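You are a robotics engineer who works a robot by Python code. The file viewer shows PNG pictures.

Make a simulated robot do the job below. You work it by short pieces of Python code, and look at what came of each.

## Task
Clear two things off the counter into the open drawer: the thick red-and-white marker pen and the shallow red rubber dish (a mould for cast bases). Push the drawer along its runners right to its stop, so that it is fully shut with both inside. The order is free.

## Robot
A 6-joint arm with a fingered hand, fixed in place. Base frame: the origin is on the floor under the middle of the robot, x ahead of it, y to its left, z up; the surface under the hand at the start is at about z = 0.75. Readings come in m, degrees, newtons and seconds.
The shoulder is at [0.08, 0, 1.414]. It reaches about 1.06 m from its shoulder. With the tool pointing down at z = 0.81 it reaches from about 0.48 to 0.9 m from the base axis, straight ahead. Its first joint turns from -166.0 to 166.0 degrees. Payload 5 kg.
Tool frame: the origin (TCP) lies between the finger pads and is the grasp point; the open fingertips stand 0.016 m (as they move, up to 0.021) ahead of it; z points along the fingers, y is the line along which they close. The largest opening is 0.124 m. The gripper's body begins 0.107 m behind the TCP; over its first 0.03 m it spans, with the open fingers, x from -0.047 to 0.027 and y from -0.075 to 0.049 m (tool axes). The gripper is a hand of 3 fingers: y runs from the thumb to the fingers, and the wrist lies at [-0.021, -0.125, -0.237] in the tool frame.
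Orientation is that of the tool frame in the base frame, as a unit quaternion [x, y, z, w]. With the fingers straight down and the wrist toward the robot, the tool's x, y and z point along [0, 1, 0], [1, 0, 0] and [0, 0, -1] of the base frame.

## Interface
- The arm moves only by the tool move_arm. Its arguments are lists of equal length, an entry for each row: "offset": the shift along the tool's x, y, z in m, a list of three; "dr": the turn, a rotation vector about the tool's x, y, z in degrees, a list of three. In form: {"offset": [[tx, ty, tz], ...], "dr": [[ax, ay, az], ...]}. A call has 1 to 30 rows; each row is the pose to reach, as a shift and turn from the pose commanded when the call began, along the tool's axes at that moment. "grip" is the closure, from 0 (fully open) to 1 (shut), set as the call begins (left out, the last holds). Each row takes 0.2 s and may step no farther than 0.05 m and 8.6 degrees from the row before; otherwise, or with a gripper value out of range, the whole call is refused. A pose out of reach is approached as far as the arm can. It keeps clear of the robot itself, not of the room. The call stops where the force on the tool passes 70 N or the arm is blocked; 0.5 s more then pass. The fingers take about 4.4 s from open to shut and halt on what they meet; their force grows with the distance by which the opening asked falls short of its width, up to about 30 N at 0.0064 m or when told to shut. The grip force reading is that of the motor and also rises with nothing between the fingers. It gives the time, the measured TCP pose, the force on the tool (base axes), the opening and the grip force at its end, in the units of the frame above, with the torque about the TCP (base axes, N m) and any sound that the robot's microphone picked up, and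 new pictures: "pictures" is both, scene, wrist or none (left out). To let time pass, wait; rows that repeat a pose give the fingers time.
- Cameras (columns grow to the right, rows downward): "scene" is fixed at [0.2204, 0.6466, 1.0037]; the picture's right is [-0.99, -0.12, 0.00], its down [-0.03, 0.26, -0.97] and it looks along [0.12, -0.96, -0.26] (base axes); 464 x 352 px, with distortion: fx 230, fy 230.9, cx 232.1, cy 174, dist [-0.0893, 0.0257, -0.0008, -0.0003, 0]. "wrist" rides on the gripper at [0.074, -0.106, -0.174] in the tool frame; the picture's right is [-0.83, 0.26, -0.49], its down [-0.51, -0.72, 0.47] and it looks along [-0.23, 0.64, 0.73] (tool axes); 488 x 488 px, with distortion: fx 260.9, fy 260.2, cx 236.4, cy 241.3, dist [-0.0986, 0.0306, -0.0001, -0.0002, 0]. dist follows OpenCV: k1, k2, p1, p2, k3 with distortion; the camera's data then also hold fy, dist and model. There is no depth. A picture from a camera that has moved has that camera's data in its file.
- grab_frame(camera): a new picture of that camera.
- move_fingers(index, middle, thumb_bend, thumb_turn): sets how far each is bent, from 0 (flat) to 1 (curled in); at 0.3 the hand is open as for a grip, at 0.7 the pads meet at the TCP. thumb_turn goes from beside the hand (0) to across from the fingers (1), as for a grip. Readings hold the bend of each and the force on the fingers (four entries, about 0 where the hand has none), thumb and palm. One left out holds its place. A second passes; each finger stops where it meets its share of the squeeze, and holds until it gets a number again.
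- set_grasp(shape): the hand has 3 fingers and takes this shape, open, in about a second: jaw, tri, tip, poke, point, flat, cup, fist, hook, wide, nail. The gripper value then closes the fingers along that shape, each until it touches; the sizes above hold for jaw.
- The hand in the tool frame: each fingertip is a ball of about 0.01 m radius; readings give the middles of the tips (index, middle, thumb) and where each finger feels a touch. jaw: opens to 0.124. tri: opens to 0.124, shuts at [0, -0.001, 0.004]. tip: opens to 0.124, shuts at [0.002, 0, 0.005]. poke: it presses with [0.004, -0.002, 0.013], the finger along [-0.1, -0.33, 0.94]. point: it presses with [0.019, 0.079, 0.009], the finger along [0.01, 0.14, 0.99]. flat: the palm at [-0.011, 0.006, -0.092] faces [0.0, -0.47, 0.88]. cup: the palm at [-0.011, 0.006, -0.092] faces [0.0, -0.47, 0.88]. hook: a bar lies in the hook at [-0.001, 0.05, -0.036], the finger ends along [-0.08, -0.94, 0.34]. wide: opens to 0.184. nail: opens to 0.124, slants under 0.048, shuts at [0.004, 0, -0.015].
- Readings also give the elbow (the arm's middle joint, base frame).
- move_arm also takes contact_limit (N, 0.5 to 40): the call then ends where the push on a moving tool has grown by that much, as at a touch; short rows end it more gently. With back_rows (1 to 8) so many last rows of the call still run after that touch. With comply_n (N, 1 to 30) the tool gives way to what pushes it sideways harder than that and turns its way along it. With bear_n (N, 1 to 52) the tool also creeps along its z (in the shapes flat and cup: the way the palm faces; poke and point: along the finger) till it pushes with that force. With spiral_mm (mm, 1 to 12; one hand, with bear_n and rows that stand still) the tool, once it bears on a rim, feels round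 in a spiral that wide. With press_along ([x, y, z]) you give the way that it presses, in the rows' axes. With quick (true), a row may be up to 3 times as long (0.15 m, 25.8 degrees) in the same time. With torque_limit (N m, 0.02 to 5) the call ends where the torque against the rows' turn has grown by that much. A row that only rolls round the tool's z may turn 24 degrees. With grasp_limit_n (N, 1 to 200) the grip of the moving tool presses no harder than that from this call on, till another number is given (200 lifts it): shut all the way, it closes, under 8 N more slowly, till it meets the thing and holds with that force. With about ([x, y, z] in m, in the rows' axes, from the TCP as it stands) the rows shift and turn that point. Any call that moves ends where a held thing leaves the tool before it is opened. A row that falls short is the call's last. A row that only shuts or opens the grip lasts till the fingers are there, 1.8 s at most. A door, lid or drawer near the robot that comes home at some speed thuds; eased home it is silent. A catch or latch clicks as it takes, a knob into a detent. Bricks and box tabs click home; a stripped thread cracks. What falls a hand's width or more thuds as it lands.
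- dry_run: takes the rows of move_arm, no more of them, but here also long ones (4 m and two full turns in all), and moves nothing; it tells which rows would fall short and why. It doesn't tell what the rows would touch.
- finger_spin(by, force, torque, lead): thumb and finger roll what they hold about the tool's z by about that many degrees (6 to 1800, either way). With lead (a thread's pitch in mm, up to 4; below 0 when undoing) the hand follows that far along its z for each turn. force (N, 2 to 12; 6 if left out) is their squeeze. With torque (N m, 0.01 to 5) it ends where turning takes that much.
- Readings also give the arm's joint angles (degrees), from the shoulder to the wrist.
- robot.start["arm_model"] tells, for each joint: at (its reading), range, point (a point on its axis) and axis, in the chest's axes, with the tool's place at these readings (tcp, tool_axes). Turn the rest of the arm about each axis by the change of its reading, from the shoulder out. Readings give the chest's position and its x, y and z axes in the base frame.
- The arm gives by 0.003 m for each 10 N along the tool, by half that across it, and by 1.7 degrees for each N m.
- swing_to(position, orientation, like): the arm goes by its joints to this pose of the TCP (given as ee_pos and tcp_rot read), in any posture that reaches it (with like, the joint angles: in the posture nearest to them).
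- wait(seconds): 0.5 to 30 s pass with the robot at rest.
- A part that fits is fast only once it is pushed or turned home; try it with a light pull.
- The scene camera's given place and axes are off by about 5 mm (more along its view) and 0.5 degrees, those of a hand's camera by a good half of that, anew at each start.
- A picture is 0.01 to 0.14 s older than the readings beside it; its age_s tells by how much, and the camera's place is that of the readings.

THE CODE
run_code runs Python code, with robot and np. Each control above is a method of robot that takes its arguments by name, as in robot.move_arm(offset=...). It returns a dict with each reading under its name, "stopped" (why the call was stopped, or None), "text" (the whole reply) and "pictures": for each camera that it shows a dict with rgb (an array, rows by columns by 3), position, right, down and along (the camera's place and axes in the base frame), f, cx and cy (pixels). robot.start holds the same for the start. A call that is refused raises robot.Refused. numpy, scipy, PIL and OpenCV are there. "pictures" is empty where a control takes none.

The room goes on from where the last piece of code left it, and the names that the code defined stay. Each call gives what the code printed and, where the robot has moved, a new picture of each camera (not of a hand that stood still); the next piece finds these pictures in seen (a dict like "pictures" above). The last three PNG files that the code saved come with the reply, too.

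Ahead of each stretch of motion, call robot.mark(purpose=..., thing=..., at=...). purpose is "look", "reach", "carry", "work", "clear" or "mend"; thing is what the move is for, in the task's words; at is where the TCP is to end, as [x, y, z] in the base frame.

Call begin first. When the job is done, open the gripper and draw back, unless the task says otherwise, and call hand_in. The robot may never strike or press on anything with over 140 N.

Request:
begin()

```text
The code runs in /workdir/runs/start0.
t: 0.0
ee_pos: [0.6942, -0.2715, 1.0026]
tcp_rot: [0.707, 0.707, 0.001, 0.0]
contact_force: [0.0, 0.1, 0.5]
ft_torque: [0.04, -0.03, 0.0]
grip_width: 0.1237
grasp_force: 0.1
shape: jaw
bend: [0.3, 0.3, 0.3, 0.97]
finger forces: [0.0, 0.1, 0.0, 0.0, 0.0, 0.0]
fingertips: [[0.0092, 0.0716, 0.0046], [-0.016, 0.0724, 0.0058], [0.0008, -0.0722, 0.0029]]
joint angles: [30.8, 29.6, 0.0, 93.5, 17.9, -90.2, -25.4]
elbow: [0.2843, -0.1204, 1.0704]
chest position: [0.0009, -0.0016, 1.4134]
chest axes: [[1.0, 0.0, 0.0], [0.0, 1.0, 0.0], [0.0, 0.0, 1.0]]
at 0 s; pictures: scene, wrist
```

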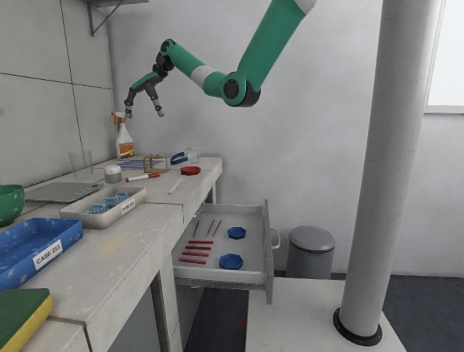

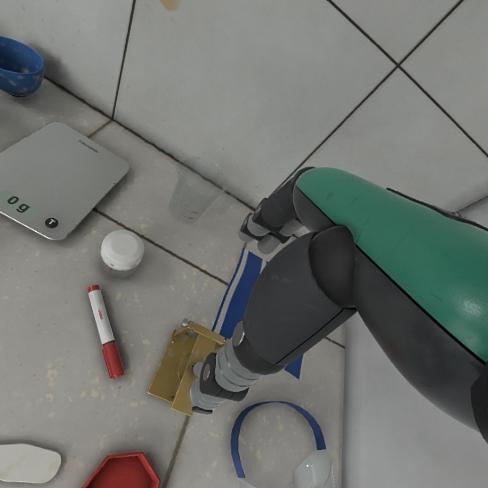

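```python
import cv2, json
from PIL import Image
print(robot.start.keys())
print(robot.start['arm_model'])
for k,v in robot.start['pictures'].items():
    print(k,{a:b for a,b in v.items() if a!='rgb'})
S0=robot.start['pictures']['scene'];W0=robot.start['pictures']['wrist']
def crop(p,box,s,name):
    im=Image.fromarray(np.asarray(p['rgb'] if isinstance(p,dict) else p).astype(np.uint8)).crop(box)
    im=im.resize((int(im.width*s),int(im.height*s)),Image.BICUBIC); im.save(name)
crop(S0,(90,110,310,320),5,'a.png')
crop(W0,(0,0,488,488),2,'b.png')
```

```text
dict_keys(['stopped', 'text', 't', 'ee_pos', 'tcp_rot', 'contact_force', 'ft_torque', 'grip_width', 'grasp_force', 'shape', 'bend', 'finger forces', 'fingertips', 'joint angles', 'elbow', 'chest position', 'chest axes', 'pictures', 'arm_model'])
{'at': [30.81, 29.59, 0.0, 93.53, 17.95, -90.2, -25.4], 'range': [[-164.0, 164.0], [-66.0, 124.0], [0.0, 0.0], [2.0, 147.0], [-164.0, 164.0], [-115.0, 55.0], [-172.0, 172.0]], 'point': [[0.08, 0.0001, 0.1069], [0.08, 0.0001, 0.0002], [0.1328, -0.0314, -0.1081], [0.2856, -0.1226, -0.3411], [0.3889, -0.1842, -0.3099], [0.5689, -0.2915, -0.1732], [0.611, -0.2915, -0.2291]], 'axis': [[0.0, 0.0, -1.0], [-0.5122, -0.8589, 0.0], [0.0, 0.0, 0.0], [-0.5122, -0.8589, 0.0], [0.7193, -0.429, 0.5465], [-0.3426, -0.9033, -0.2581], [0.6018, -0.0001, -0.7987]], 'slides': [False, False, False, False, False, False, False], 'tcp': [0.6937, -0.2702, -0.4107], 'tool_axes': [[0.0001, 1.0, -0.0001], [1.0, -0.0001, -0.0001], [-0.0001, -0.0001, -1.0]]}
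scene {'position': array([0.2204, 0.6466, 1.0037]), 'right': array([-0.9922, -0.1249,  0.    ]), 'down': array([-0.0322,  0.2558, -0.9662]), 'along': array([ 0.1207, -0.9586, -0.2578]), 'f': 230.0, 'cx': 232.1, 'cy': 174.0, 'fy': 230.9, 'dist': array([-0.0893,  0.0257, -0.0008, -0.0003,  0.    ]), 'model': 'radial', 'age_s': 0.084}
wrist {'position': array([ 0.5886, -0.1966,  1.1765]), 'right': array([ 0.2618, -0.8304,  0.4917]), 'down': array([-0.7212, -0.5069, -0.4721]), 'along': array([ 0.6414, -0.2309, -0.7317]), 'f': 260.9, 'cx': 236.4, 'cy': 241.3, 'fy': 260.2, 'dist': array([-0.0986,  0.0306, -0.0001, -0.0002,  0.    ]), 'model': 'radial', 'age_s': 0.023}
at 0 s; pictures: a.png, b.png
```

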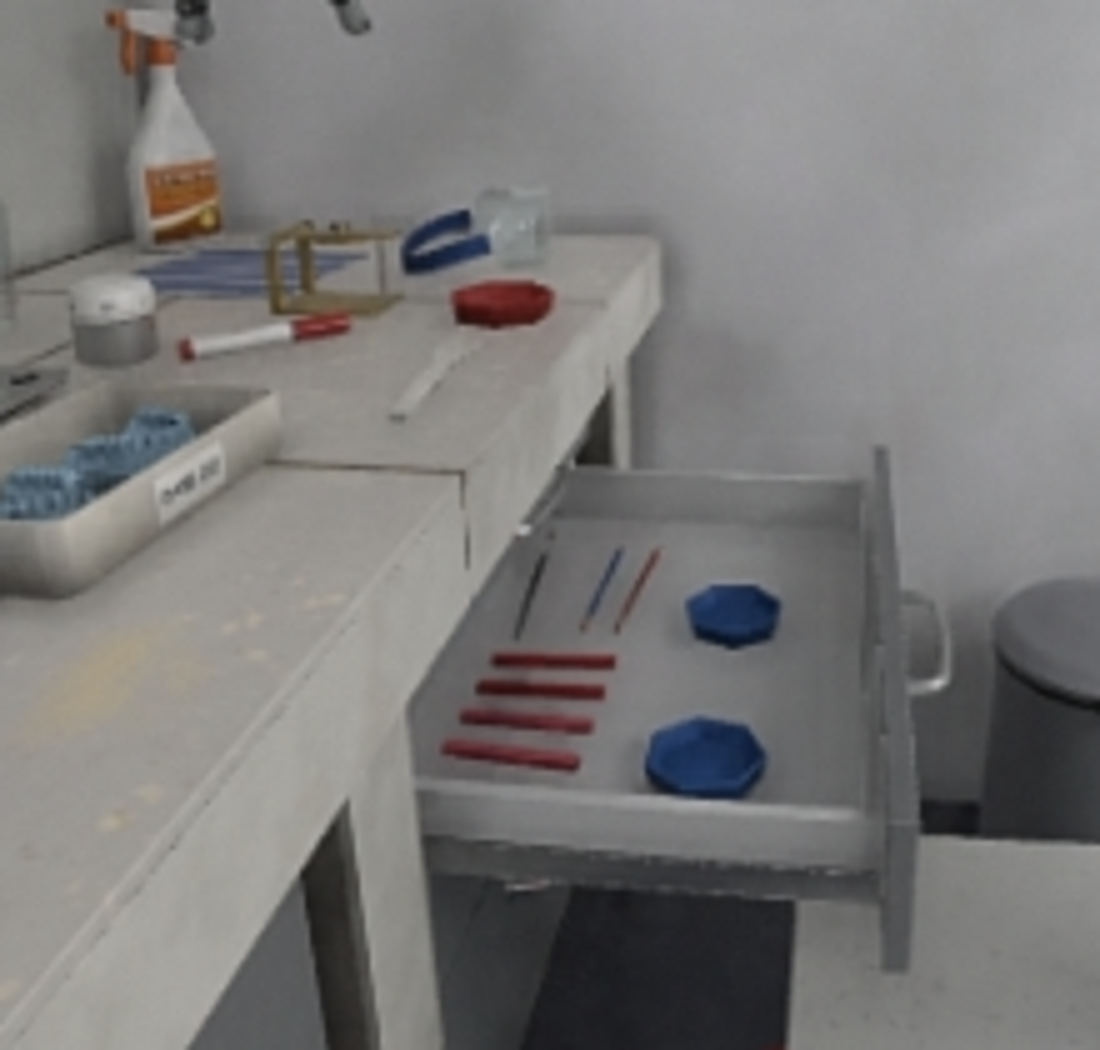

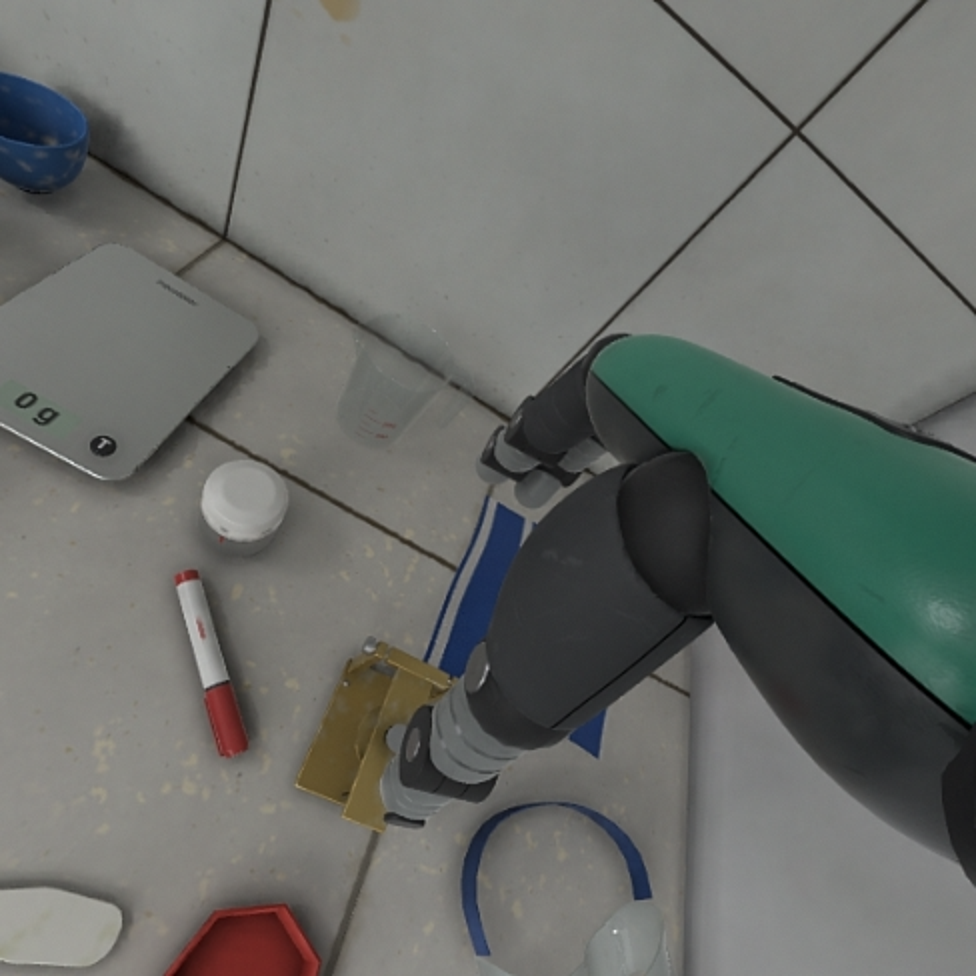

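```python
from scipy.spatial.transform import Rotation as Rot
def K(p): return np.array([[p['f'],0,p['cx']],[0,p['fy'],p['cy']],[0,0,1]])
def Rc(p): return np.stack([p['right'],p['down'],p['along']],1)
def ray(p,uv):
    n=cv2.undistortPointsIter(np.array([[uv]],float),K(p),np.array(p['dist']),None,None,(cv2.TERM_CRITERIA_COUNT|cv2.TERM_CRITERIA_EPS,100,1e-9))[0,0]
    d=Rc(p)@np.array([n[0],n[1],1]); return np.array(p['position']),d/np.linalg.norm(d)
def onp(p,uv,val,ax=2):
    o,d=ray(p,uv); return o+d*(val-o[ax])/d[ax]
def tri(*obs):
    A=np.zeros((3,3));b=np.zeros(3);rs=[]
    for p,uv in obs:
        o,d=ray(p,uv);M=np.eye(3)-np.outer(d,d);A+=M;b+=M@o;rs.append((o,M))
    x=np.linalg.solve(A,b); return x.round(4),[round(float(np.linalg.norm(M@(x-o))),4) for o,M in rs]
def proj(p,X):
    X=np.atleast_2d(np.array(X,float)); c=(X-np.array(p['position']))@Rc(p)
    return cv2.projectPoints(c,np.zeros(3),np.zeros(3),K(p),np.array(p['dist']))[0][:,0]
np.set_printoptions(precision=4,suppress=True)
def avg(cam,n=8):
    fs=[robot.grab_frame(camera=cam)['pictures'][cam] for i in range(n)]
    p=dict(fs[0]); p['rgb']=np.mean([np.asarray(f['rgb'],float) for f in fs],0).round().astype(np.uint8); return p
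S0=avg('scene')
sa=lambda x,y:(90+x/5-.5,110+y/5-.5)
wb=lambda x,y:(x/2-.5,y/2-.5)
print('marker tail',tri((S0,sa(183,350)),(W0,wb(186,575))))
print('marker cap',tri((S0,sa(350,324)),(W0,wb(234,750))))
print('jar top',tri((S0,sa(112,283)),(W0,wb(243,490))))
print('brass corner',tri((S0,sa(385,312)),(W0,wb(297,786))))
print('spatula tip',tri((S0,sa(465,341)),(W0,wb(122,925))))
crop(S0,(115,140,225,205),10,'a.png')
crop(S0,(165,190,295,310),8,'b.png')
crop(S0,(0,0,464,352),2.5,'c.png')
```

```text
marker tail (array([ 0.7304, -0.1375,  0.7561]), [0.0034, 0.0034])
marker cap (array([ 0.6353, -0.2314,  0.7561]), [0.0021, 0.0021])
jar top (array([ 0.7895, -0.1425,  0.8064]), [0.0024, 0.0024])
brass corner (array([ 0.6284, -0.2835,  0.7533]), [0.0001, 0.0001])
spatula tip (array([ 0.5311, -0.221 ,  0.7486]), [0.0025, 0.0025])
at 0 s; pictures: a.png, b.png, c.png
```

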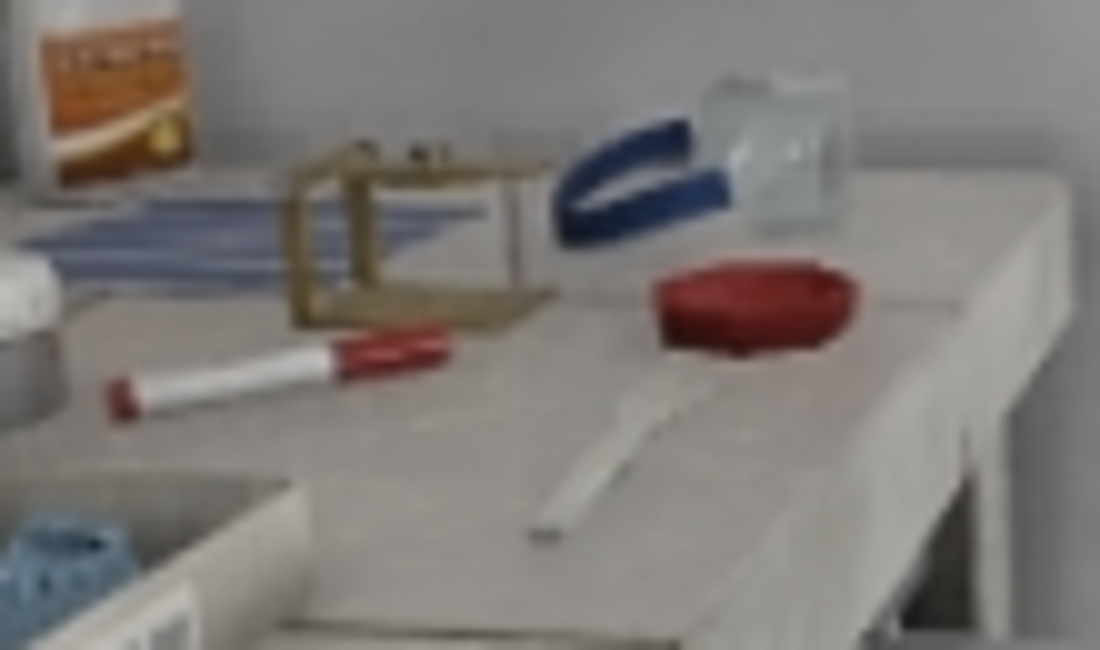

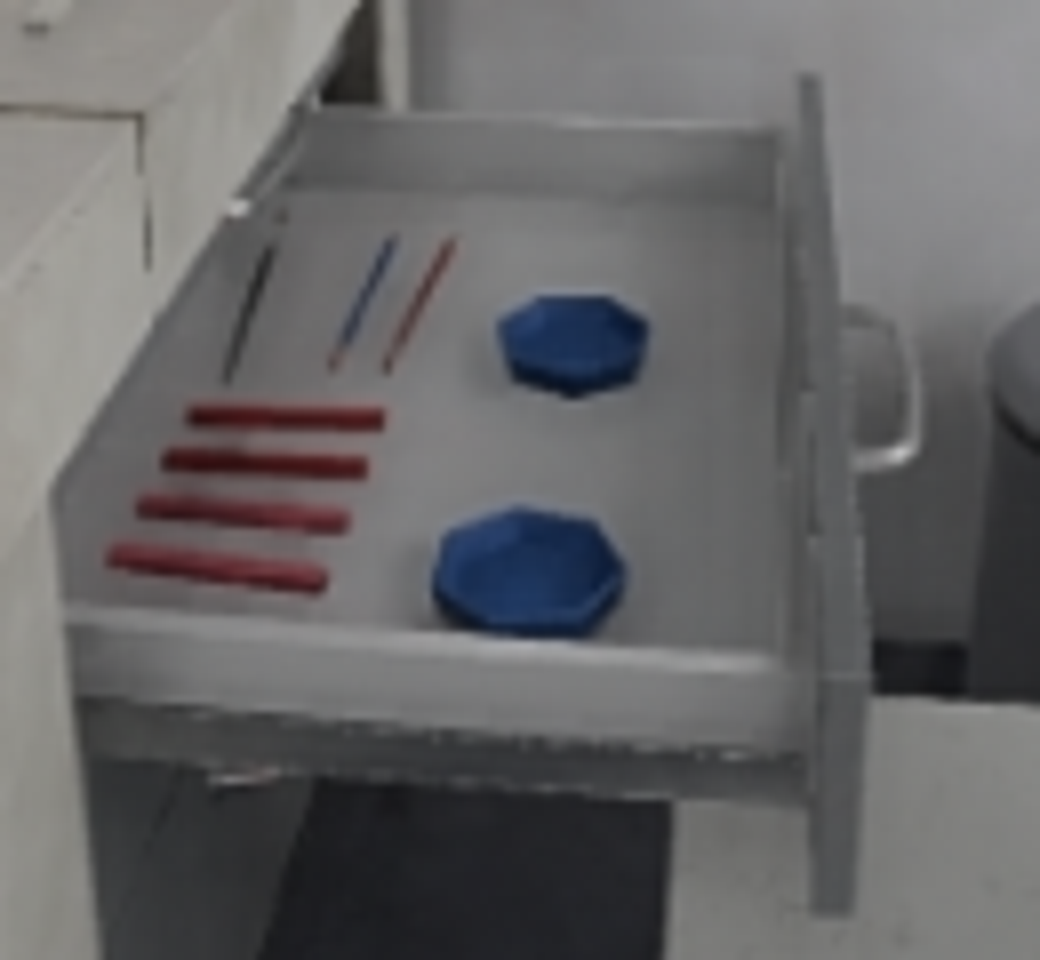

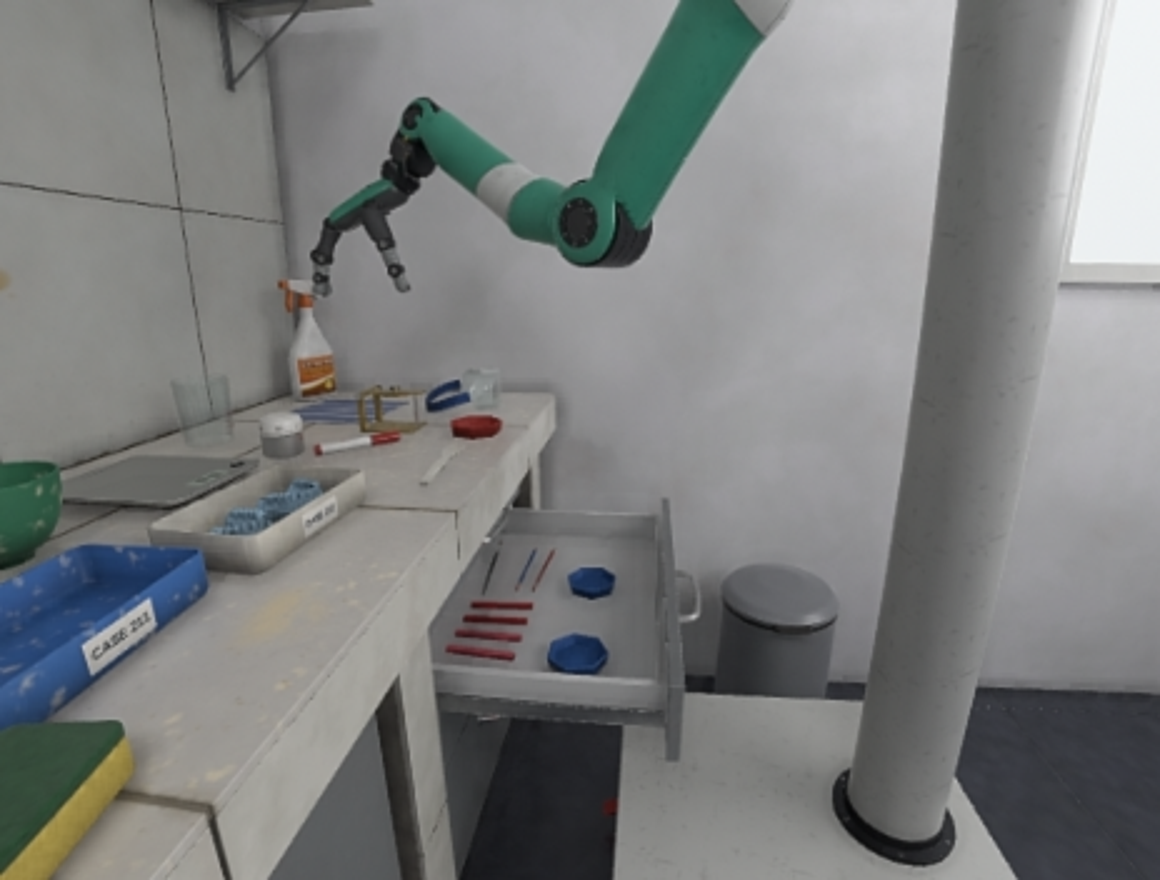

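```python
sb=lambda x,y:(165+x/8-.5,190+y/8-.5)
sc=lambda x,y:(x/2.5-.5,y/2.5-.5)
sd=lambda x,y:(115+x/10-.5,140+y/10-.5)
for uv in [sc(213,812),sc(457,513),sd(960,305),sd(1060,178)]: print('edge',onp(S0,uv,0.75))
for uv in [sd(652,290),sd(860,290),sd(760,262),sd(750,310)]: print('dish rim',onp(S0,uv,0.772))
print('dish foot',onp(S0,sd(745,355),0.75))
for uv in [wb(215,910),wb(287,905),wb(320,962),wb(165,972)]: print('dish w',onp(W0,uv,0.772))
for uv in [wb(186,572),wb(234,754)]: print('marker w',onp(W0,uv,0.759))
for z in (0.55,0.6,0.65):
    print(z)
    for n,uv in dict(front_top_far=sb(810,75),front_top_near=sb(843,677),side_far_in=sb(320,112),side_far_out=sb(780,127),side_near_in=sb(68,612),side_near_out=sb(780,660),h_far=sb(880,315),h_near=sb(905,455),blue1=sb(573,335),blue2=sb(530,570)).items():
        print('  ',n,onp(S0,uv,z))
```

```text
edge [0.4323 0.4567 0.75  ]
edge [0.4383 0.0585 0.75  ]
edge [ 0.4462 -0.3546  0.75  ]
edge [ 0.4541 -0.6643  0.75  ]
dish rim [ 0.5644 -0.2775  0.772 ]
dish rim [ 0.475  -0.2885  0.772 ]
dish rim [ 0.534  -0.3355  0.772 ]
dish rim [ 0.5115 -0.2485  0.772 ]
dish foot [ 0.5177 -0.2577  0.75  ]
dish w [ 0.5502 -0.264   0.772 ]
dish w [ 0.5635 -0.3038  0.772 ]
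dish w [ 0.5423 -0.3367  0.772 ]
dish w [ 0.5194 -0.2533  0.772 ]
marker w [ 0.7282 -0.1383  0.759 ]
marker w [ 0.6309 -0.2332  0.759 ]
0.55
   front_top_far [ 0.1848 -0.5423  0.55  ]
   front_top_near [0.1808 0.073  0.55  ]
   side_far_in [ 0.5009 -0.4362  0.55  ]
   side_far_out [ 0.2051 -0.4482  0.55  ]
   side_near_in [0.4767 0.0737 0.55  ]
   side_near_out [0.2039 0.066  0.55  ]
   h_far [ 0.1541 -0.2066  0.55  ]
   h_near [ 0.1493 -0.0785  0.55  ]
   blue1 [ 0.3069 -0.1682  0.55  ]
   blue2 [0.3033 0.0227 0.55  ]
0.6
   front_top_far [ 0.1887 -0.4113  0.6   ]
   front_top_near [0.1852 0.1362 0.6   ]
   side_far_in [ 0.47   -0.3169  0.6   ]
   side_far_out [ 0.2068 -0.3275  0.6   ]
   side_near_in [0.4485 0.1368 0.6   ]
   side_near_out [0.2057 0.13   0.6   ]
   h_far [ 0.1614 -0.1126  0.6   ]
   h_near [0.1571 0.0014 0.6   ]
   blue1 [ 0.2973 -0.0784  0.6   ]
   blue2 [0.2941 0.0914 0.6   ]
0.65
   front_top_far [ 0.1927 -0.2803  0.65  ]
   front_top_near [0.1895 0.1994 0.65  ]
   side_far_in [ 0.4391 -0.1975  0.65  ]
   side_far_out [ 0.2085 -0.2069  0.65  ]
   side_near_in [0.4202 0.2    0.65  ]
   side_near_out [0.2075 0.1939 0.65  ]
   h_far [ 0.1687 -0.0186  0.65  ]
   h_near [0.165  0.0813 0.65  ]
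   blue1 [0.2878 0.0114 0.65  ]
   blue2 [0.285  0.1602 0.65  ]
at 0 s; pictures: none, as the robot has not moved
```

```python
from scipy.optimize import least_squares
AM=robot.start['arm_model']; CH=np.array(robot.start['chest position'])
q0=np.array(AM['at']);PT=np.array(AM['point'])+CH;AX=np.array(AM['axis']);RG=np.array(AM['range'])
T0=np.array(AM['tcp'])+CH;R0=np.array(AM['tool_axes']).T
def fk(q,pts=False):
    R=np.eye(3);t=np.zeros(3);P=[]
    for i in range(7):
        P.append(R@PT[i]+t)
        if i==2: continue
        Ri=Rot.from_rotvec(AX[i]/np.linalg.norm(AX[i])*np.radians(q[i]-q0[i])).as_matrix()
        t=t+R@(PT[i]-Ri@PT[i]);R=R@Ri
    if pts: return R@T0+t,R@R0,np.array(P)
    return R@T0+t,R@R0
ID=[0,1,3,4,5,6]
def ik(p,R,qs=None):
    qs=q0 if qs is None else np.array(qs)
    def f(x):
        q=np.zeros(7);q[ID]=x;a,b=fk(q)
        return np.r_[a-p,0.3*Rot.from_matrix(b@R.T).as_rotvec()]
    s=least_squares(f,np.clip(qs[ID],RG[ID,0]+.01,RG[ID,1]-.01),bounds=(RG[ID,0],RG[ID,1]))
    q=np.zeros(7);q[ID]=s.x;return q,np.linalg.norm(s.fun)
RD=np.array([[0,1,0],[1,0,0],[0,0,-1.]]).T
def ori(yaw,pitch=0,roll=0):
    # pitch>0: fingers lean toward tool +y (away from the wrist)
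    return Rot.from_euler('z',yaw,degrees=True).as_matrix()@RD@Rot.from_euler('x',-pitch,degrees=True).as_matrix()@Rot.from_euler('y',roll,degrees=True).as_matrix()
print(ori(0,20)[:,2])
for p in [(0.68,-0.186,0.765),(0.52,-0.295,0.765),(0.3,-0.1,0.85),(0.3,-0.1,0.55),(0.3,-0.3,0.55),(0.3,-0.15,0.47),(0.3,-0.4,0.47)]:
    for yaw in (0,-45,-90,45):
        q,e=ik(np.array(p),ori(yaw)); P=fk(q,True)[2]
        print(p,yaw,q.round(0),round(e,4),'elbow',P[3].round(2),'wr',P[5].round(2))
```

```text
[ 0.342   0.     -0.9397]
(0.68, -0.186, 0.765) 0 [ 23.  15.   0.  78.  16. -59. -28.] 0.0 elbow [ 0.22 -0.06  1.02] wr [ 0.56 -0.21  1.  ]
(0.68, -0.186, 0.765) -45 [ 13.  14.   0.  79. -21. -63.  37.] 0.0 elbow [ 0.22 -0.03  1.02] wr [ 0.58 -0.11  1.  ]
(0.68, -0.186, 0.765) -90 [  6.  26.   0.  62. -37. -85.  87.] 0.0 elbow [ 0.29 -0.02  1.06] wr [ 0.66 -0.06  1.  ]
(0.68, -0.186, 0.765) 45 [ 29.  29.   0.  57.  36. -77. -79.] 0.0 elbow [ 0.29 -0.11  1.07] wr [ 0.61 -0.29  1.  ]
(0.52, -0.295, 0.765) 0 [ 45.   5.   0.  91.  27. -70. -48.] 0.0 elbow [ 0.13 -0.05  1.  ] wr [ 0.4  -0.32  1.  ]
(0.52, -0.295, 0.765) -45 [ 33.  -1.   0.  98.  -8. -61.  13.] 0.0 elbow [ 0.11 -0.02  1.  ] wr [ 0.42 -0.22  1.  ]
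(0.52, -0.295, 0.765) -90 [ 22.   6.   0.  90. -34. -82.  69.] 0.0 elbow [ 0.16 -0.03  1.  ] wr [ 0.5  -0.17  1.  ]
(0.52, -0.295, 0.765) 45 [ 47.  19.   0.  73.  37. -92. -91.] 0.0 elbow [ 0.2  -0.13  1.03] wr [ 0.45 -0.4   1.  ]
(0.3, -0.1, 0.85) 0 [ 52. -37.   0. 138.  29. -78. -52.] 0.0 elbow [-0.05  0.17  1.06] wr [ 0.18 -0.12  1.09]
(0.3, -0.1, 0.85) -45 [ 12. -43.   0. 140. -21. -66.  36.] 0.0 elbow [-0.16  0.05  1.08] wr [ 0.2  -0.03  1.09]
(0.3, -0.1, 0.85) -90 [  -8.  -29.    0.  134.  -38. -106.   87.] 0.0 elbow [-0.08 -0.02  1.03] wr [0.28 0.02 1.09]
(0.3, -0.1, 0.85) 45 [  54.  -21.    0.  129.   39. -110.  -86.] 0.0 elbow [0.01 0.09 1.01] wr [ 0.23 -0.2   1.09]
(0.3, -0.1, 0.55) 0 [ 52. -24.   0.  82.  45. -42. -82.] 0.0 elbow [-0.    0.11  1.02] wr [ 0.18 -0.12  0.79]
(0.3, -0.1, 0.55) -45 [ 12. -28.   0.  84. -41. -29.  65.] 0.0 elbow [-0.08  0.03  1.03] wr [ 0.2  -0.03  0.79]
(0.3, -0.1, 0.55) -90 [ -8. -19.   0.  79. -39. -70. 115.] 0.0 elbow [-0.02 -0.01  1.01] wr [0.28 0.02 0.79]
(0.3, -0.1, 0.55) 45 [  54.  -13.    0.   74.   39.  -72. -115.] 0.0 elbow [0.05 0.04 1.  ] wr [ 0.23 -0.2   0.79]
(0.3, -0.3, 0.55) 0 [ 74.  -1.   0.  63.  43. -58. -96.] 0.0 elbow [ 0.09 -0.03  1.  ] wr [ 0.18 -0.32  0.79]
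(0.3, -0.3, 0.55) -45 [ 63. -12.   0.  73.  24. -27. -35.] 0.0 elbow [0.06 0.04 1.  ] wr [ 0.2  -0.23  0.79]
(0.3, -0.3, 0.55) -90 [ 41. -11.   0.  72. -42. -43.  75.] 0.0 elbow [0.05 0.03 1.  ] wr [ 0.28 -0.18  0.79]
(0.3, -0.3, 0.55) 45 [  70.   14.    0.   43.   34.  -77. -129.] 0.0 elbow [ 0.13 -0.13  1.02] wr [ 0.23 -0.4   0.79]
(0.3, -0.15, 0.47) 0 [  61.  -10.    0.   55.   56.  -39. -105.] 0.0 elbow [0.06 0.03 1.  ] wr [ 0.18 -0.17  0.71]
(0.3, -0.15, 0.47) -45 [ 33. -17.   0.  60. -49. -10.  58.] 0.0 elbow [0.01 0.04 1.  ] wr [ 0.2  -0.08  0.71]
(0.3, -0.15, 0.47) -90 [  7. -10.   0.  54. -50. -52. 118.] 0.0 elbow [0.05 0.   1.  ] wr [ 0.28 -0.03  0.71]
(0.3, -0.15, 0.47) 45 [  60.    4.    0.   40.   41.  -62. -131.] 0.0 elbow [ 0.11 -0.06  1.  ] wr [ 0.23 -0.25  0.71]
(0.3, -0.4, 0.47) 0 [  76.   25.    0.   12.   58.  -41. -123.] 0.0349 elbow [ 0.13 -0.21  1.06] wr [ 0.18 -0.39  0.74]
(0.3, -0.4, 0.47) -45 [  70.   18.    0.   17.   86.  -15. -107.] 0.0 elbow [ 0.14 -0.16  1.03] wr [ 0.2  -0.33  0.71]
(0.3, -0.4, 0.47) -90 [ 54.  14.   0.  24. -73. -22. 102.] 0.0 elbow [ 0.16 -0.12  1.02] wr [ 0.28 -0.28  0.71]
(0.3, -0.4, 0.47) 45 [  73.   30.    0.   12.   36.  -58. -141.] 0.0744 elbow [ 0.15 -0.23  1.07] wr [ 0.22 -0.43  0.77]
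at 0 s; pictures: none, as the robot has not moved
```

```python
from scipy.spatial.transform import Slerp
from scipy.interpolate import PchipInterpolator
last=robot.start
cmd=[np.array(last['ee_pos']),Rot.from_quat(last['tcp_rot']).as_matrix()]
def path(wps,step=0.04,ang=7.0,start=None,nmin=3):
    st=start or cmd
    P=np.array([st[0]]+[w[0] for w in wps],float);Rs=Rot.from_matrix(np.array([st[1]]+[w[1] for w in wps]))
    c=[0]
    for i in range(len(P)-1): c.append(c[-1]+max(np.linalg.norm(P[i+1]-P[i])/step,np.degrees((Rs[i+1]*Rs[i].inv()).magnitude())/ang,1e-3))
    c=np.array(c);f=PchipInterpolator(c,P);sl=Slerp(c,Rs)
    n=max(nmin,int(np.ceil(c[-1]))+1)
    while True:
        w=np.ones(n);w[0]=.5;w[-1]=.35
        if n>4: w[1]=.85;w[-2]=.75
        s=np.minimum(np.cumsum(w)/w.sum()*c[-1],c[-1])
        pp=f(np.r_[0,s]);rr=sl(np.r_[0,s])
        if np.linalg.norm(np.diff(pp,axis=0),axis=1).max()<min(0.049,step*1.25) and np.degrees((rr[1:]*rr[:-1].inv()).magnitude()).max()<8.4: break
        n+=1
    return [(pp[i],rr[i].as_matrix()) for i in range(1,n+1)]
def rows(ps):
    return dict(offset=[(cmd[1].T@(p-cmd[0])).tolist() for p,R in ps],dr=[Rot.from_matrix(cmd[1].T@R).as_rotvec(degrees=True).tolist() for p,R in ps])
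def go(ps,**kw):
    global last,cmd
    last=robot.move_arm(**rows(ps),**kw)
    m=[np.array(last['ee_pos']),Rot.from_quat(last['tcp_rot']).as_matrix()]
    if last['stopped'] or 'bear_n' in kw or 'comply_n' in kw or np.linalg.norm(m[0]-ps[-1][0])>0.004: cmd=m
    else: cmd=[np.array(ps[-1][0]),ps[-1][1]]
    print(last['text']);return last
def chk(ps,q=None):
    q=np.array(last['joint angles']) if q is None else q
    for p,R in ps:
        q,e=ik(p,R,q);P=fk(q,True)[2];print(p.round(3),q.round(0),round(e,4),'elb',P[3].round(2),'wr',P[5].round(2))
    return q
tgt=np.array([0.679,-0.187,0.825]);Rm=ori(-45.7)
ps=path([(tgt,Rm)],step=0.03)
robot.mark(purpose='reach',thing='red-and-white marker pen',at=[0.679,-0.187,0.769])
r=go(ps,grip=0.62)
```

```text
t: 2.1
ee_pos: [0.6776, -0.1867, 0.8242]
tcp_rot: [0.926, 0.377, -0.002, 0.001]
contact_force: [-0.1, -0.8, 0.0]
ft_torque: [0.04, 0.01, 0.01]
grip_width: 0.0456
grasp_force: 0.2
shape: jaw
bend: [0.55, 0.55, 0.55, 1.0]
finger forces: [0.0, 0.0, 0.1, 0.1, 0.1, 0.0]
fingertips: [[0.0073, 0.0321, 0.005], [-0.0162, 0.0322, 0.0055], [0.0002, -0.0345, 0.0028]]
joint angles: [12.6, 14.3, 0.0, 88.3, -20.4, -71.5, 34.0]
elbow: [0.2156, -0.0306, 1.0226]
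joints allow a turn about the tool's z of: [100.0, -140.0]
chest position: [0.0009, -0.0015, 1.4134]
chest axes: [[1.0, 0.0, 0.0], [0.0, 1.0, 0.0], [0.0, 0.0, 1.0]]
at 2 s; pictures: scene, wrist
```

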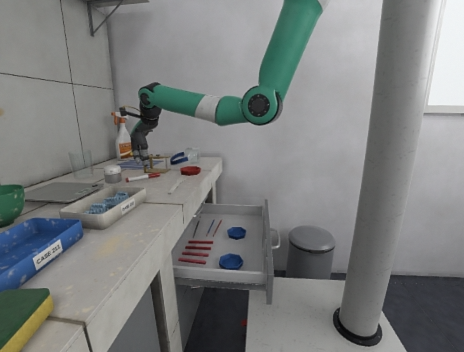

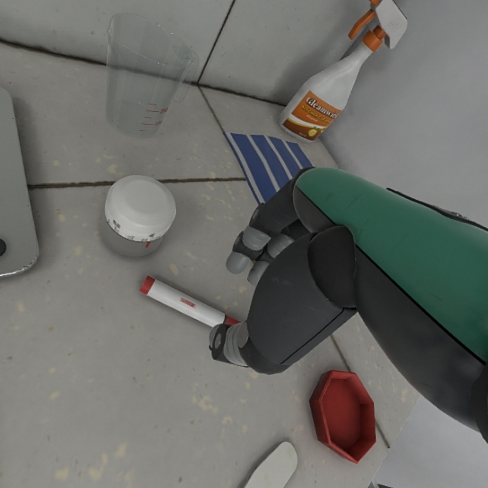

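```python
W1=seen['wrist'];S1=seen['scene']
crop(W1,(125,240,275,370),7,'a.png');crop(W1,(295,355,425,485),8,'b.png');crop(W0,(70,275,190,488),5,'c.png')
```

```text
at 2 s; pictures: a.png, b.png, c.png
```

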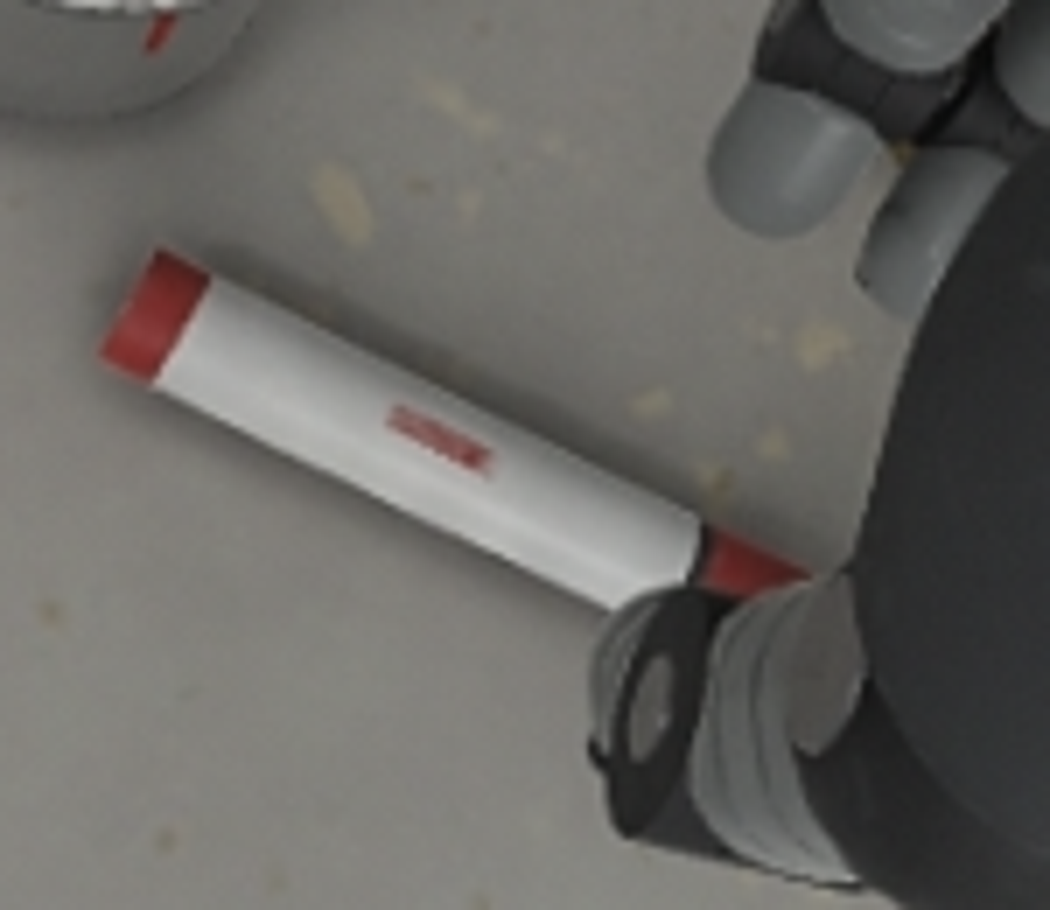

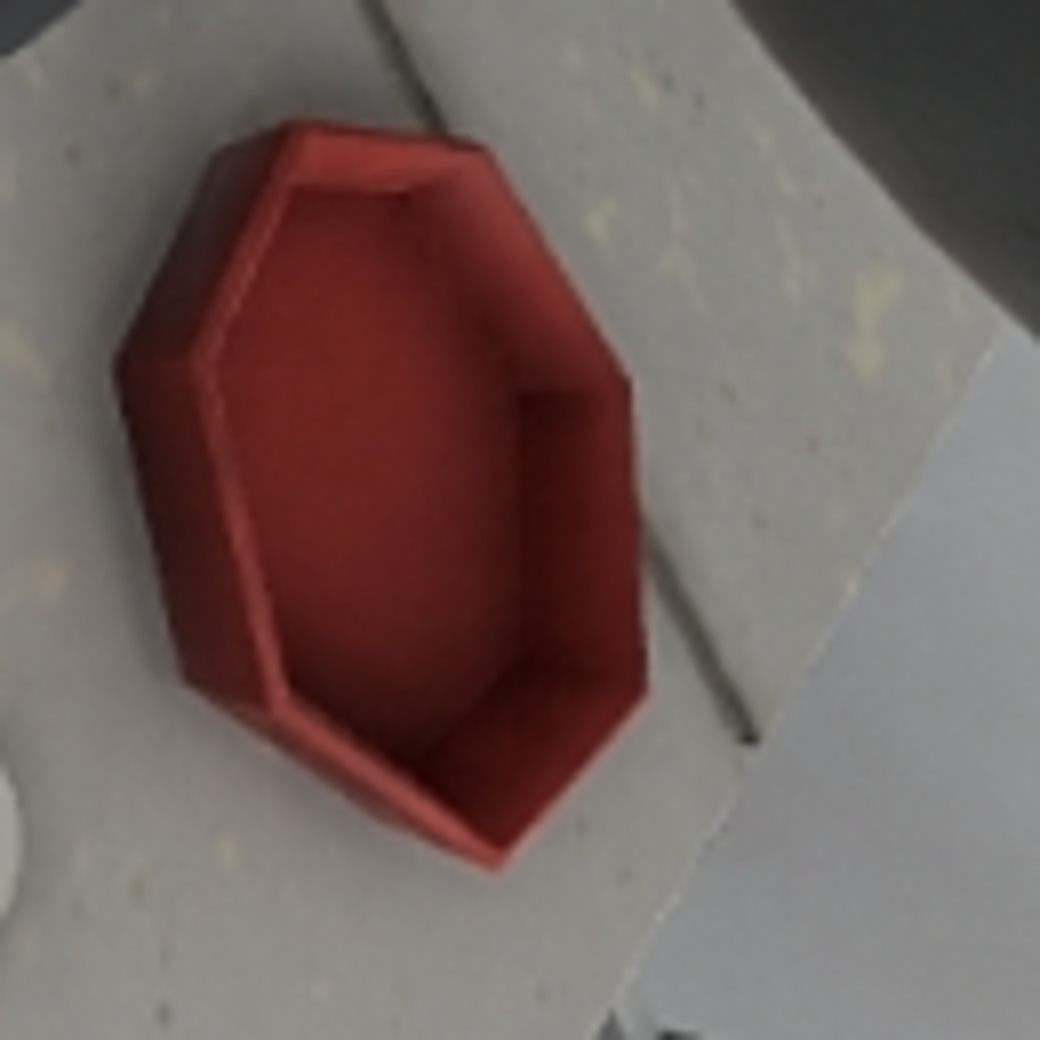

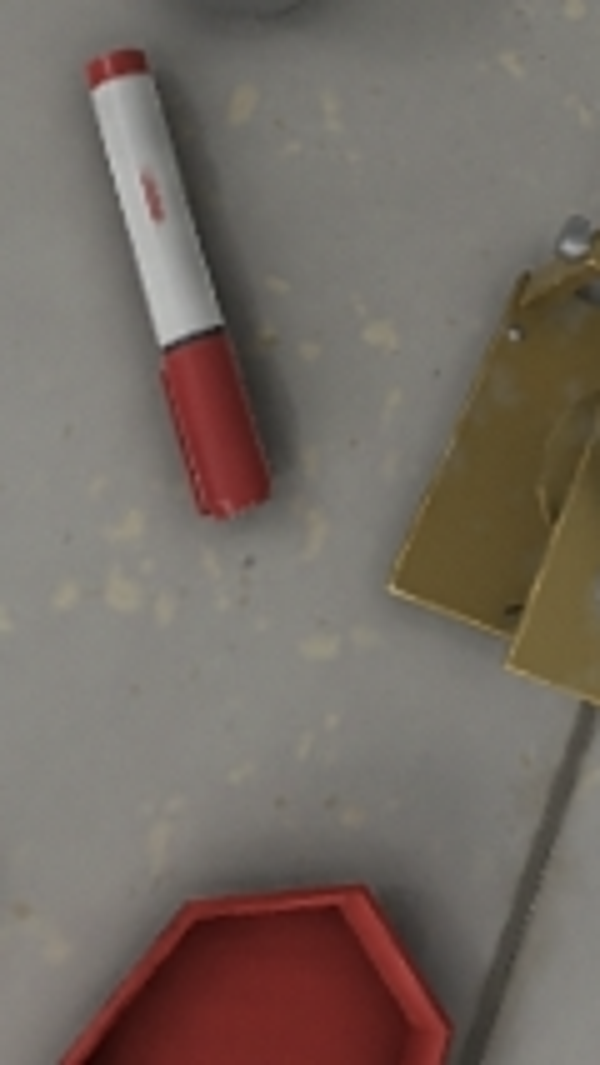

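```python
def cv(x0,y0,s): return lambda x,y:(x0+x/s-.5,y0+y/s-.5)
A=cv(125,240,7);B=cv(295,355,8);C=cv(70,275,5)
print('spot',tri((W1,A(342,203)),(W0,C(242,102))),tri((W1,A(820,345)),(W0,C(379,333))),tri((W1,A(652,402)),(W0,C(277,284))))
print('logo',tri((W1,A(442,440)),(W0,C(152,196))))
print('tail',tri((W1,A(130,302)),(W0,C(115,60))))
print('dish',tri((W1,B(292,122)),(W0,C(366,884))),tri((W1,B(192,358)),(W0,C(187,901))),tri((W1,B(488,147)),(W0,C(453,1030))))
for a,b in [((210,278),(153,385)),((640,485),(590,600))]:
    p1=onp(W1,A(*a),0.759);p2=onp(W1,A(*b),0.759);print((p1+p2)/2,np.linalg.norm(p1-p2))
print(onp(W0,C(192,342),.759),onp(W0,C(238,508),.759))
V=np.array([onp(W1,B(*u),0.772) for u in [(292,122),(488,147),(630,380),(648,688),(497,870),(270,712),(192,358)]])
c=V.mean(0);print(V,c,np.linalg.norm(V-c,axis=1),np.degrees(np.arctan2(*(V-c).T[[1,0]])))
```

```text
spot (array([ 0.7375, -0.177 ,  0.746 ]), [0.0003, 0.0003]) (array([ 0.6917, -0.2486,  0.7478]), [0.0003, 0.0003]) (array([ 0.6923, -0.2144,  0.7462]), [0.0002, 0.0002])
logo (array([ 0.6949, -0.1702,  0.7631]), [0.0003, 0.0003])
tail (array([ 0.7284, -0.1384,  0.7537]), [0.0002, 0.0002])
dish (array([ 0.5629, -0.3041,  0.7671]), [0.0009, 0.0009]) (array([ 0.5492, -0.2642,  0.7693]), [0.0006, 0.0006]) (array([ 0.5415, -0.3378,  0.7699]), [0.0008, 0.0008])
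[ 0.7209 -0.1421  0.759 ] 0.017506280553674116
[ 0.673  -0.1915  0.759 ] 0.0194053104744583
[ 0.6652 -0.2009  0.759 ] [ 0.6316 -0.2337  0.759 ]
[[ 0.5642 -0.2985  0.772 ]
 [ 0.5418 -0.335   0.772 ]
 [ 0.5025 -0.3397  0.772 ]
 [ 0.474  -0.312   0.772 ]
 [ 0.4775 -0.2707  0.772 ]
 [ 0.5123 -0.2478  0.772 ]
 [ 0.55   -0.2615  0.772 ]] [ 0.5175 -0.295   0.772 ] [0.0468 0.0468 0.0471 0.0467 0.0467 0.0475 0.0467] [  -4.2446  -58.6178 -108.583  -158.6196  148.7088   96.2619   45.8806]
at 2 s; pictures: none, as the robot has not moved
```

```python
g=np.array([0.6825,-0.1852,0.765])
robot.mark(purpose='reach',thing='red-and-white marker pen',at=g.tolist())
r=go([(np.array([0.6822,-0.1853,0.795]),Rm),(g+[0,0,0.008],Rm),(g+[0,0,0.003],Rm),(g,Rm)],contact_limit=3)
```

```text
t: 5.1
ee_pos: [0.6823, -0.1855, 0.7657]
tcp_rot: [0.926, 0.378, -0.001, 0.001]
contact_force: [-0.8, -1.0, 1.9]
ft_torque: [0.02, -0.04, -0.05]
grip_width: 0.0469
grasp_force: 0.0
shape: jaw
bend: [0.55, 0.55, 0.54, 1.0]
finger forces: [1.9, 0.1, 0.0, 0.0, 0.0, 0.0]
fingertips: [[0.0085, 0.0321, 0.005], [-0.0167, 0.0328, 0.0055], [0.0002, -0.0345, 0.0028]]
touch: [[0.0132, 0.0341, 0.0161], -, -]
joint angles: [12.4, 14.4, 0.0, 78.9, -22.0, -62.9, 37.9]
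elbow: [0.2199, -0.0299, 1.0229]
joints allow a turn about the tool's z of: [80.0, -120.0]
chest position: [0.0008, -0.0015, 1.4134]
chest axes: [[1.0, 0.0, 0.0001], [0.0, 1.0, 0.0], [-0.0001, 0.0, 1.0]]
at 5 s; pictures: scene, wrist
```

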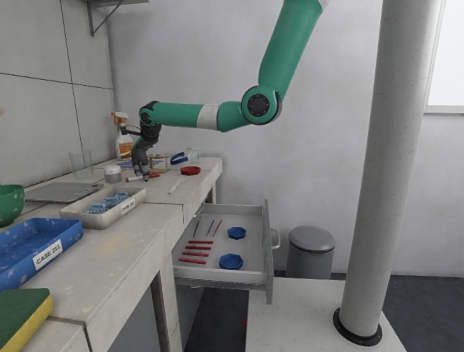

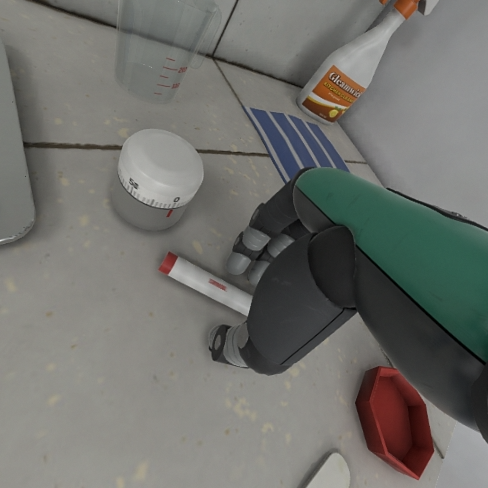

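```python
W2=seen['wrist']
g=np.array([0.6825,-0.1852,0.766])
r=go([(g,Rm)]*4,grip=1.0,grasp_limit_n=10)
```

```text
t: 7.6
ee_pos: [0.6822, -0.1855, 0.7657]
tcp_rot: [0.926, 0.378, -0.002, 0.0]
contact_force: [-0.4, -0.2, 1.4]
mean force: [0.18, -0.11, 0.63]
ft_torque: [-0.04, 0.02, 0.0]
grip_width: 0.0126
grasp_force: 9.7
shape: jaw
bend: [0.69, 0.68, 0.64, 1.0]
finger forces: [5.3, 3.0, 0.0, 0.0, 8.0, 0.0]
fingertips: [[0.0078, 0.0124, 0.0048], [-0.0164, 0.0126, 0.0057], [-0.0001, -0.0199, 0.003]]
touch: [[0.0082, 0.0054, 0.0058], [-0.0159, 0.0054, 0.0062], [0.0001, -0.0111, 0.0058]]
joint angles: [12.4, 14.5, 0.0, 78.9, -21.9, -63.1, 37.8]
elbow: [0.2199, -0.0299, 1.0229]
joints allow a turn about the tool's z of: [80.0, -120.0]
chest position: [0.0009, -0.0015, 1.4134]
chest axes: [[1.0, 0.0, 0.0], [0.0, 1.0, 0.0], [0.0, 0.0, 1.0]]
at 8 s; pictures: scene, wrist
```

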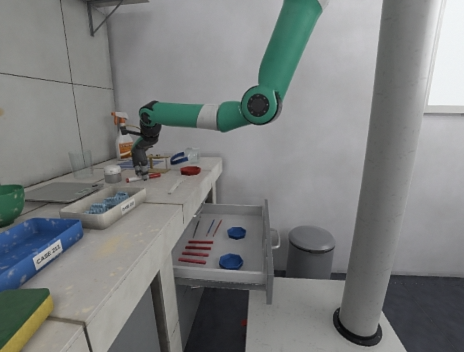

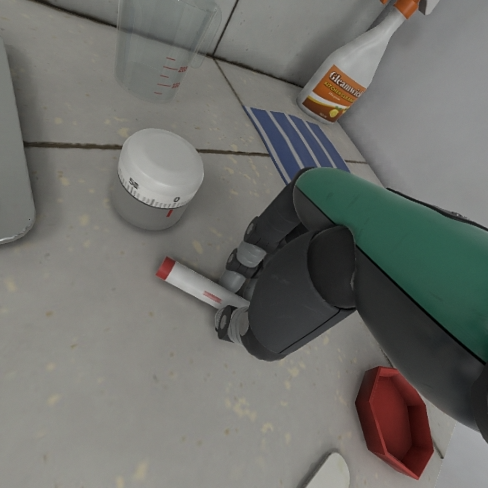

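```python
def dry(wps):
    r=robot.dry_run(**rows(wps)); return r['text']
up=(np.array([0.66,-0.186,0.83]),Rm)
for yaw in (-90,-60,-20):
  for y in (0.0,-0.1,-0.2,-0.3):
    print(yaw,y,dry([up,(np.array([0.5,-0.2,0.83]),ori((yaw-45)/2))]+[(np.array([0.32,y,z]),ori(yaw)) for z in (0.8,0.7,0.6,0.5)]))
```

```text
-90 0.0 would fall short: row 3, 4, 5, 6 (row 3: the arm would meet the robot's body; short by 0.116 m and 9.0 degrees; another posture of the arm reaches the last pose)
fingertips at the last pose, as now bent (base frame): [[0.327, -0.012, 0.495], [0.303, -0.013, 0.495], [0.319, 0.019, 0.497]]
-90 -0.1 would fall short: row 3, 4, 5, 6 (row 3: the arm would meet the robot's body; short by 0.09 m and 10.0 degrees; another posture of the arm reaches the last pose)
fingertips at the last pose, as now bent (base frame): [[0.327, -0.111, 0.495], [0.303, -0.112, 0.496], [0.319, -0.08, 0.497]]
-90 -0.2 would fall short: row 3, 4, 5, 6 (row 3: the arm would meet the robot's body; short by 0.074 m and 10.0 degrees; another posture of the arm reaches the last pose)
fingertips at the last pose, as now bent (base frame): [[0.327, -0.212, 0.496], [0.303, -0.213, 0.496], [0.319, -0.181, 0.498]]
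-90 -0.3 every row is in reach
fingertips at the last pose, as now bent (base frame): [[0.327, -0.311, 0.496], [0.303, -0.312, 0.496], [0.319, -0.28, 0.498]]
-60 0.0 would fall short: row 3, 4, 5, 6 (row 3: the arm would meet the robot's body; short by 0.185 m and 5.0 degrees; another posture of the arm reaches the last pose)
fingertips at the last pose, as now bent (base frame): [[0.332, -0.006, 0.495], [0.311, -0.019, 0.495], [0.309, 0.017, 0.497]]
-60 -0.1 would fall short: row 3, 4, 5, 6 (row 3: the arm would meet the robot's body; short by 0.139 m and 6.0 degrees; no clear posture reaches the last pose from here; it does with the tool turned by [13.0, 7.0, 0.0] degrees about the base axes)
fingertips at the last pose, as now bent (base frame): [[0.332, -0.106, 0.495], [0.311, -0.119, 0.496], [0.309, -0.083, 0.497]]
-60 -0.2 would fall short: row 3, 4, 5, 6 (row 3: the arm would meet the robot's body; short by 0.111 m and 5.0 degrees; another posture of the arm reaches the last pose)
fingertips at the last pose, as now bent (base frame): [[0.332, -0.206, 0.496], [0.311, -0.219, 0.496], [0.309, -0.183, 0.498]]
-60 -0.3 every row is in reach
fingertips at the last pose, as now bent (base frame): [[0.332, -0.306, 0.496], [0.311, -0.319, 0.496], [0.309, -0.283, 0.498]]
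-20 0.0 would fall short: row 3, 4, 5, 6 (row 3: the arm would meet the robot's body; short by 0.208 m and 9.0 degrees; no clear posture reaches the last pose from here; it does with the tool turned by [-5.0, -14.0, 0.0] degrees about the base axes)
fingertips at the last pose, as now bent (base frame): [[0.333, 0.004, 0.495], [0.326, -0.019, 0.495], [0.301, 0.007, 0.497]]
-20 -0.1 would fall short: row 3, 4, 5, 6 (row 3: the arm would meet the robot's body; short by 0.146 m and 9.0 degrees; another posture of the arm reaches the last pose)
fingertips at the last pose, as now bent (base frame): [[0.333, -0.096, 0.495], [0.325, -0.119, 0.496], [0.301, -0.093, 0.498]]
-20 -0.2 every row is in reach
fingertips at the last pose, as now bent (base frame): [[0.333, -0.196, 0.496], [0.325, -0.219, 0.496], [0.301, -0.193, 0.498]]
-20 -0.3 every row is in reach
fingertips at the last pose, as now bent (base frame): [[0.333, -0.296, 0.496], [0.326, -0.319, 0.496], [0.301, -0.293, 0.498]]
at 8 s; pictures: scene, wrist
```

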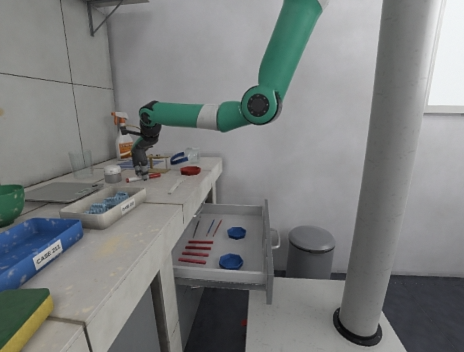

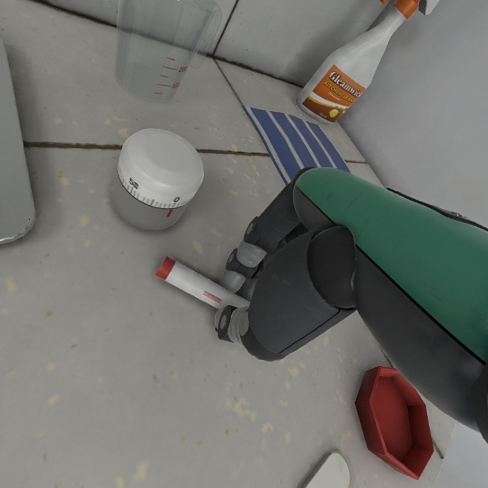

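```python
print('floor line',onp(S0,sc(510,722),0),onp(S0,sc(460,870),0))
print('col',onp(S0,sc(925,290),0,1),onp(S0,sc(1055,290),0,1))
for x in (0.46,0.5,0.54): print(x,onp(S0,sb(320,112),x,0),onp(S0,sb(238,207),x,0))
crop(W1,(340,440,420,488),12,'a.png')
print(tri((W1,B(612,1015)),(S0,sb(320,112))))
for z in (0.5,0.55,0.6): print(onp(W1,B(612,1015),z),onp(W1,B(680,1034),z))
```

```text
floor line [ 0.53   -0.4448  0.    ] [ 0.5303 -0.0685  0.    ]
col [-0.0641  0.      1.0011] [-0.1991  0.      1.0043]
0.46 [ 0.46   -0.2782  0.6162] [ 0.46   -0.1191  0.6328]
0.5 [ 0.5    -0.4326  0.5515] [ 0.5    -0.247   0.5709]
0.54 [ 0.54   -0.587   0.4868] [ 0.54   -0.3748  0.509 ]
(array([ 0.433 , -0.3026,  0.6676]), [0.0628, 0.0628])
[ 0.2136 -0.5401  0.5   ] [ 0.194  -0.5609  0.5   ]
[ 0.258  -0.4919  0.55  ] [ 0.2404 -0.5106  0.55  ]
[ 0.3024 -0.4436  0.6   ] [ 0.2868 -0.4603  0.6   ]
at 8 s; pictures: a.png
```

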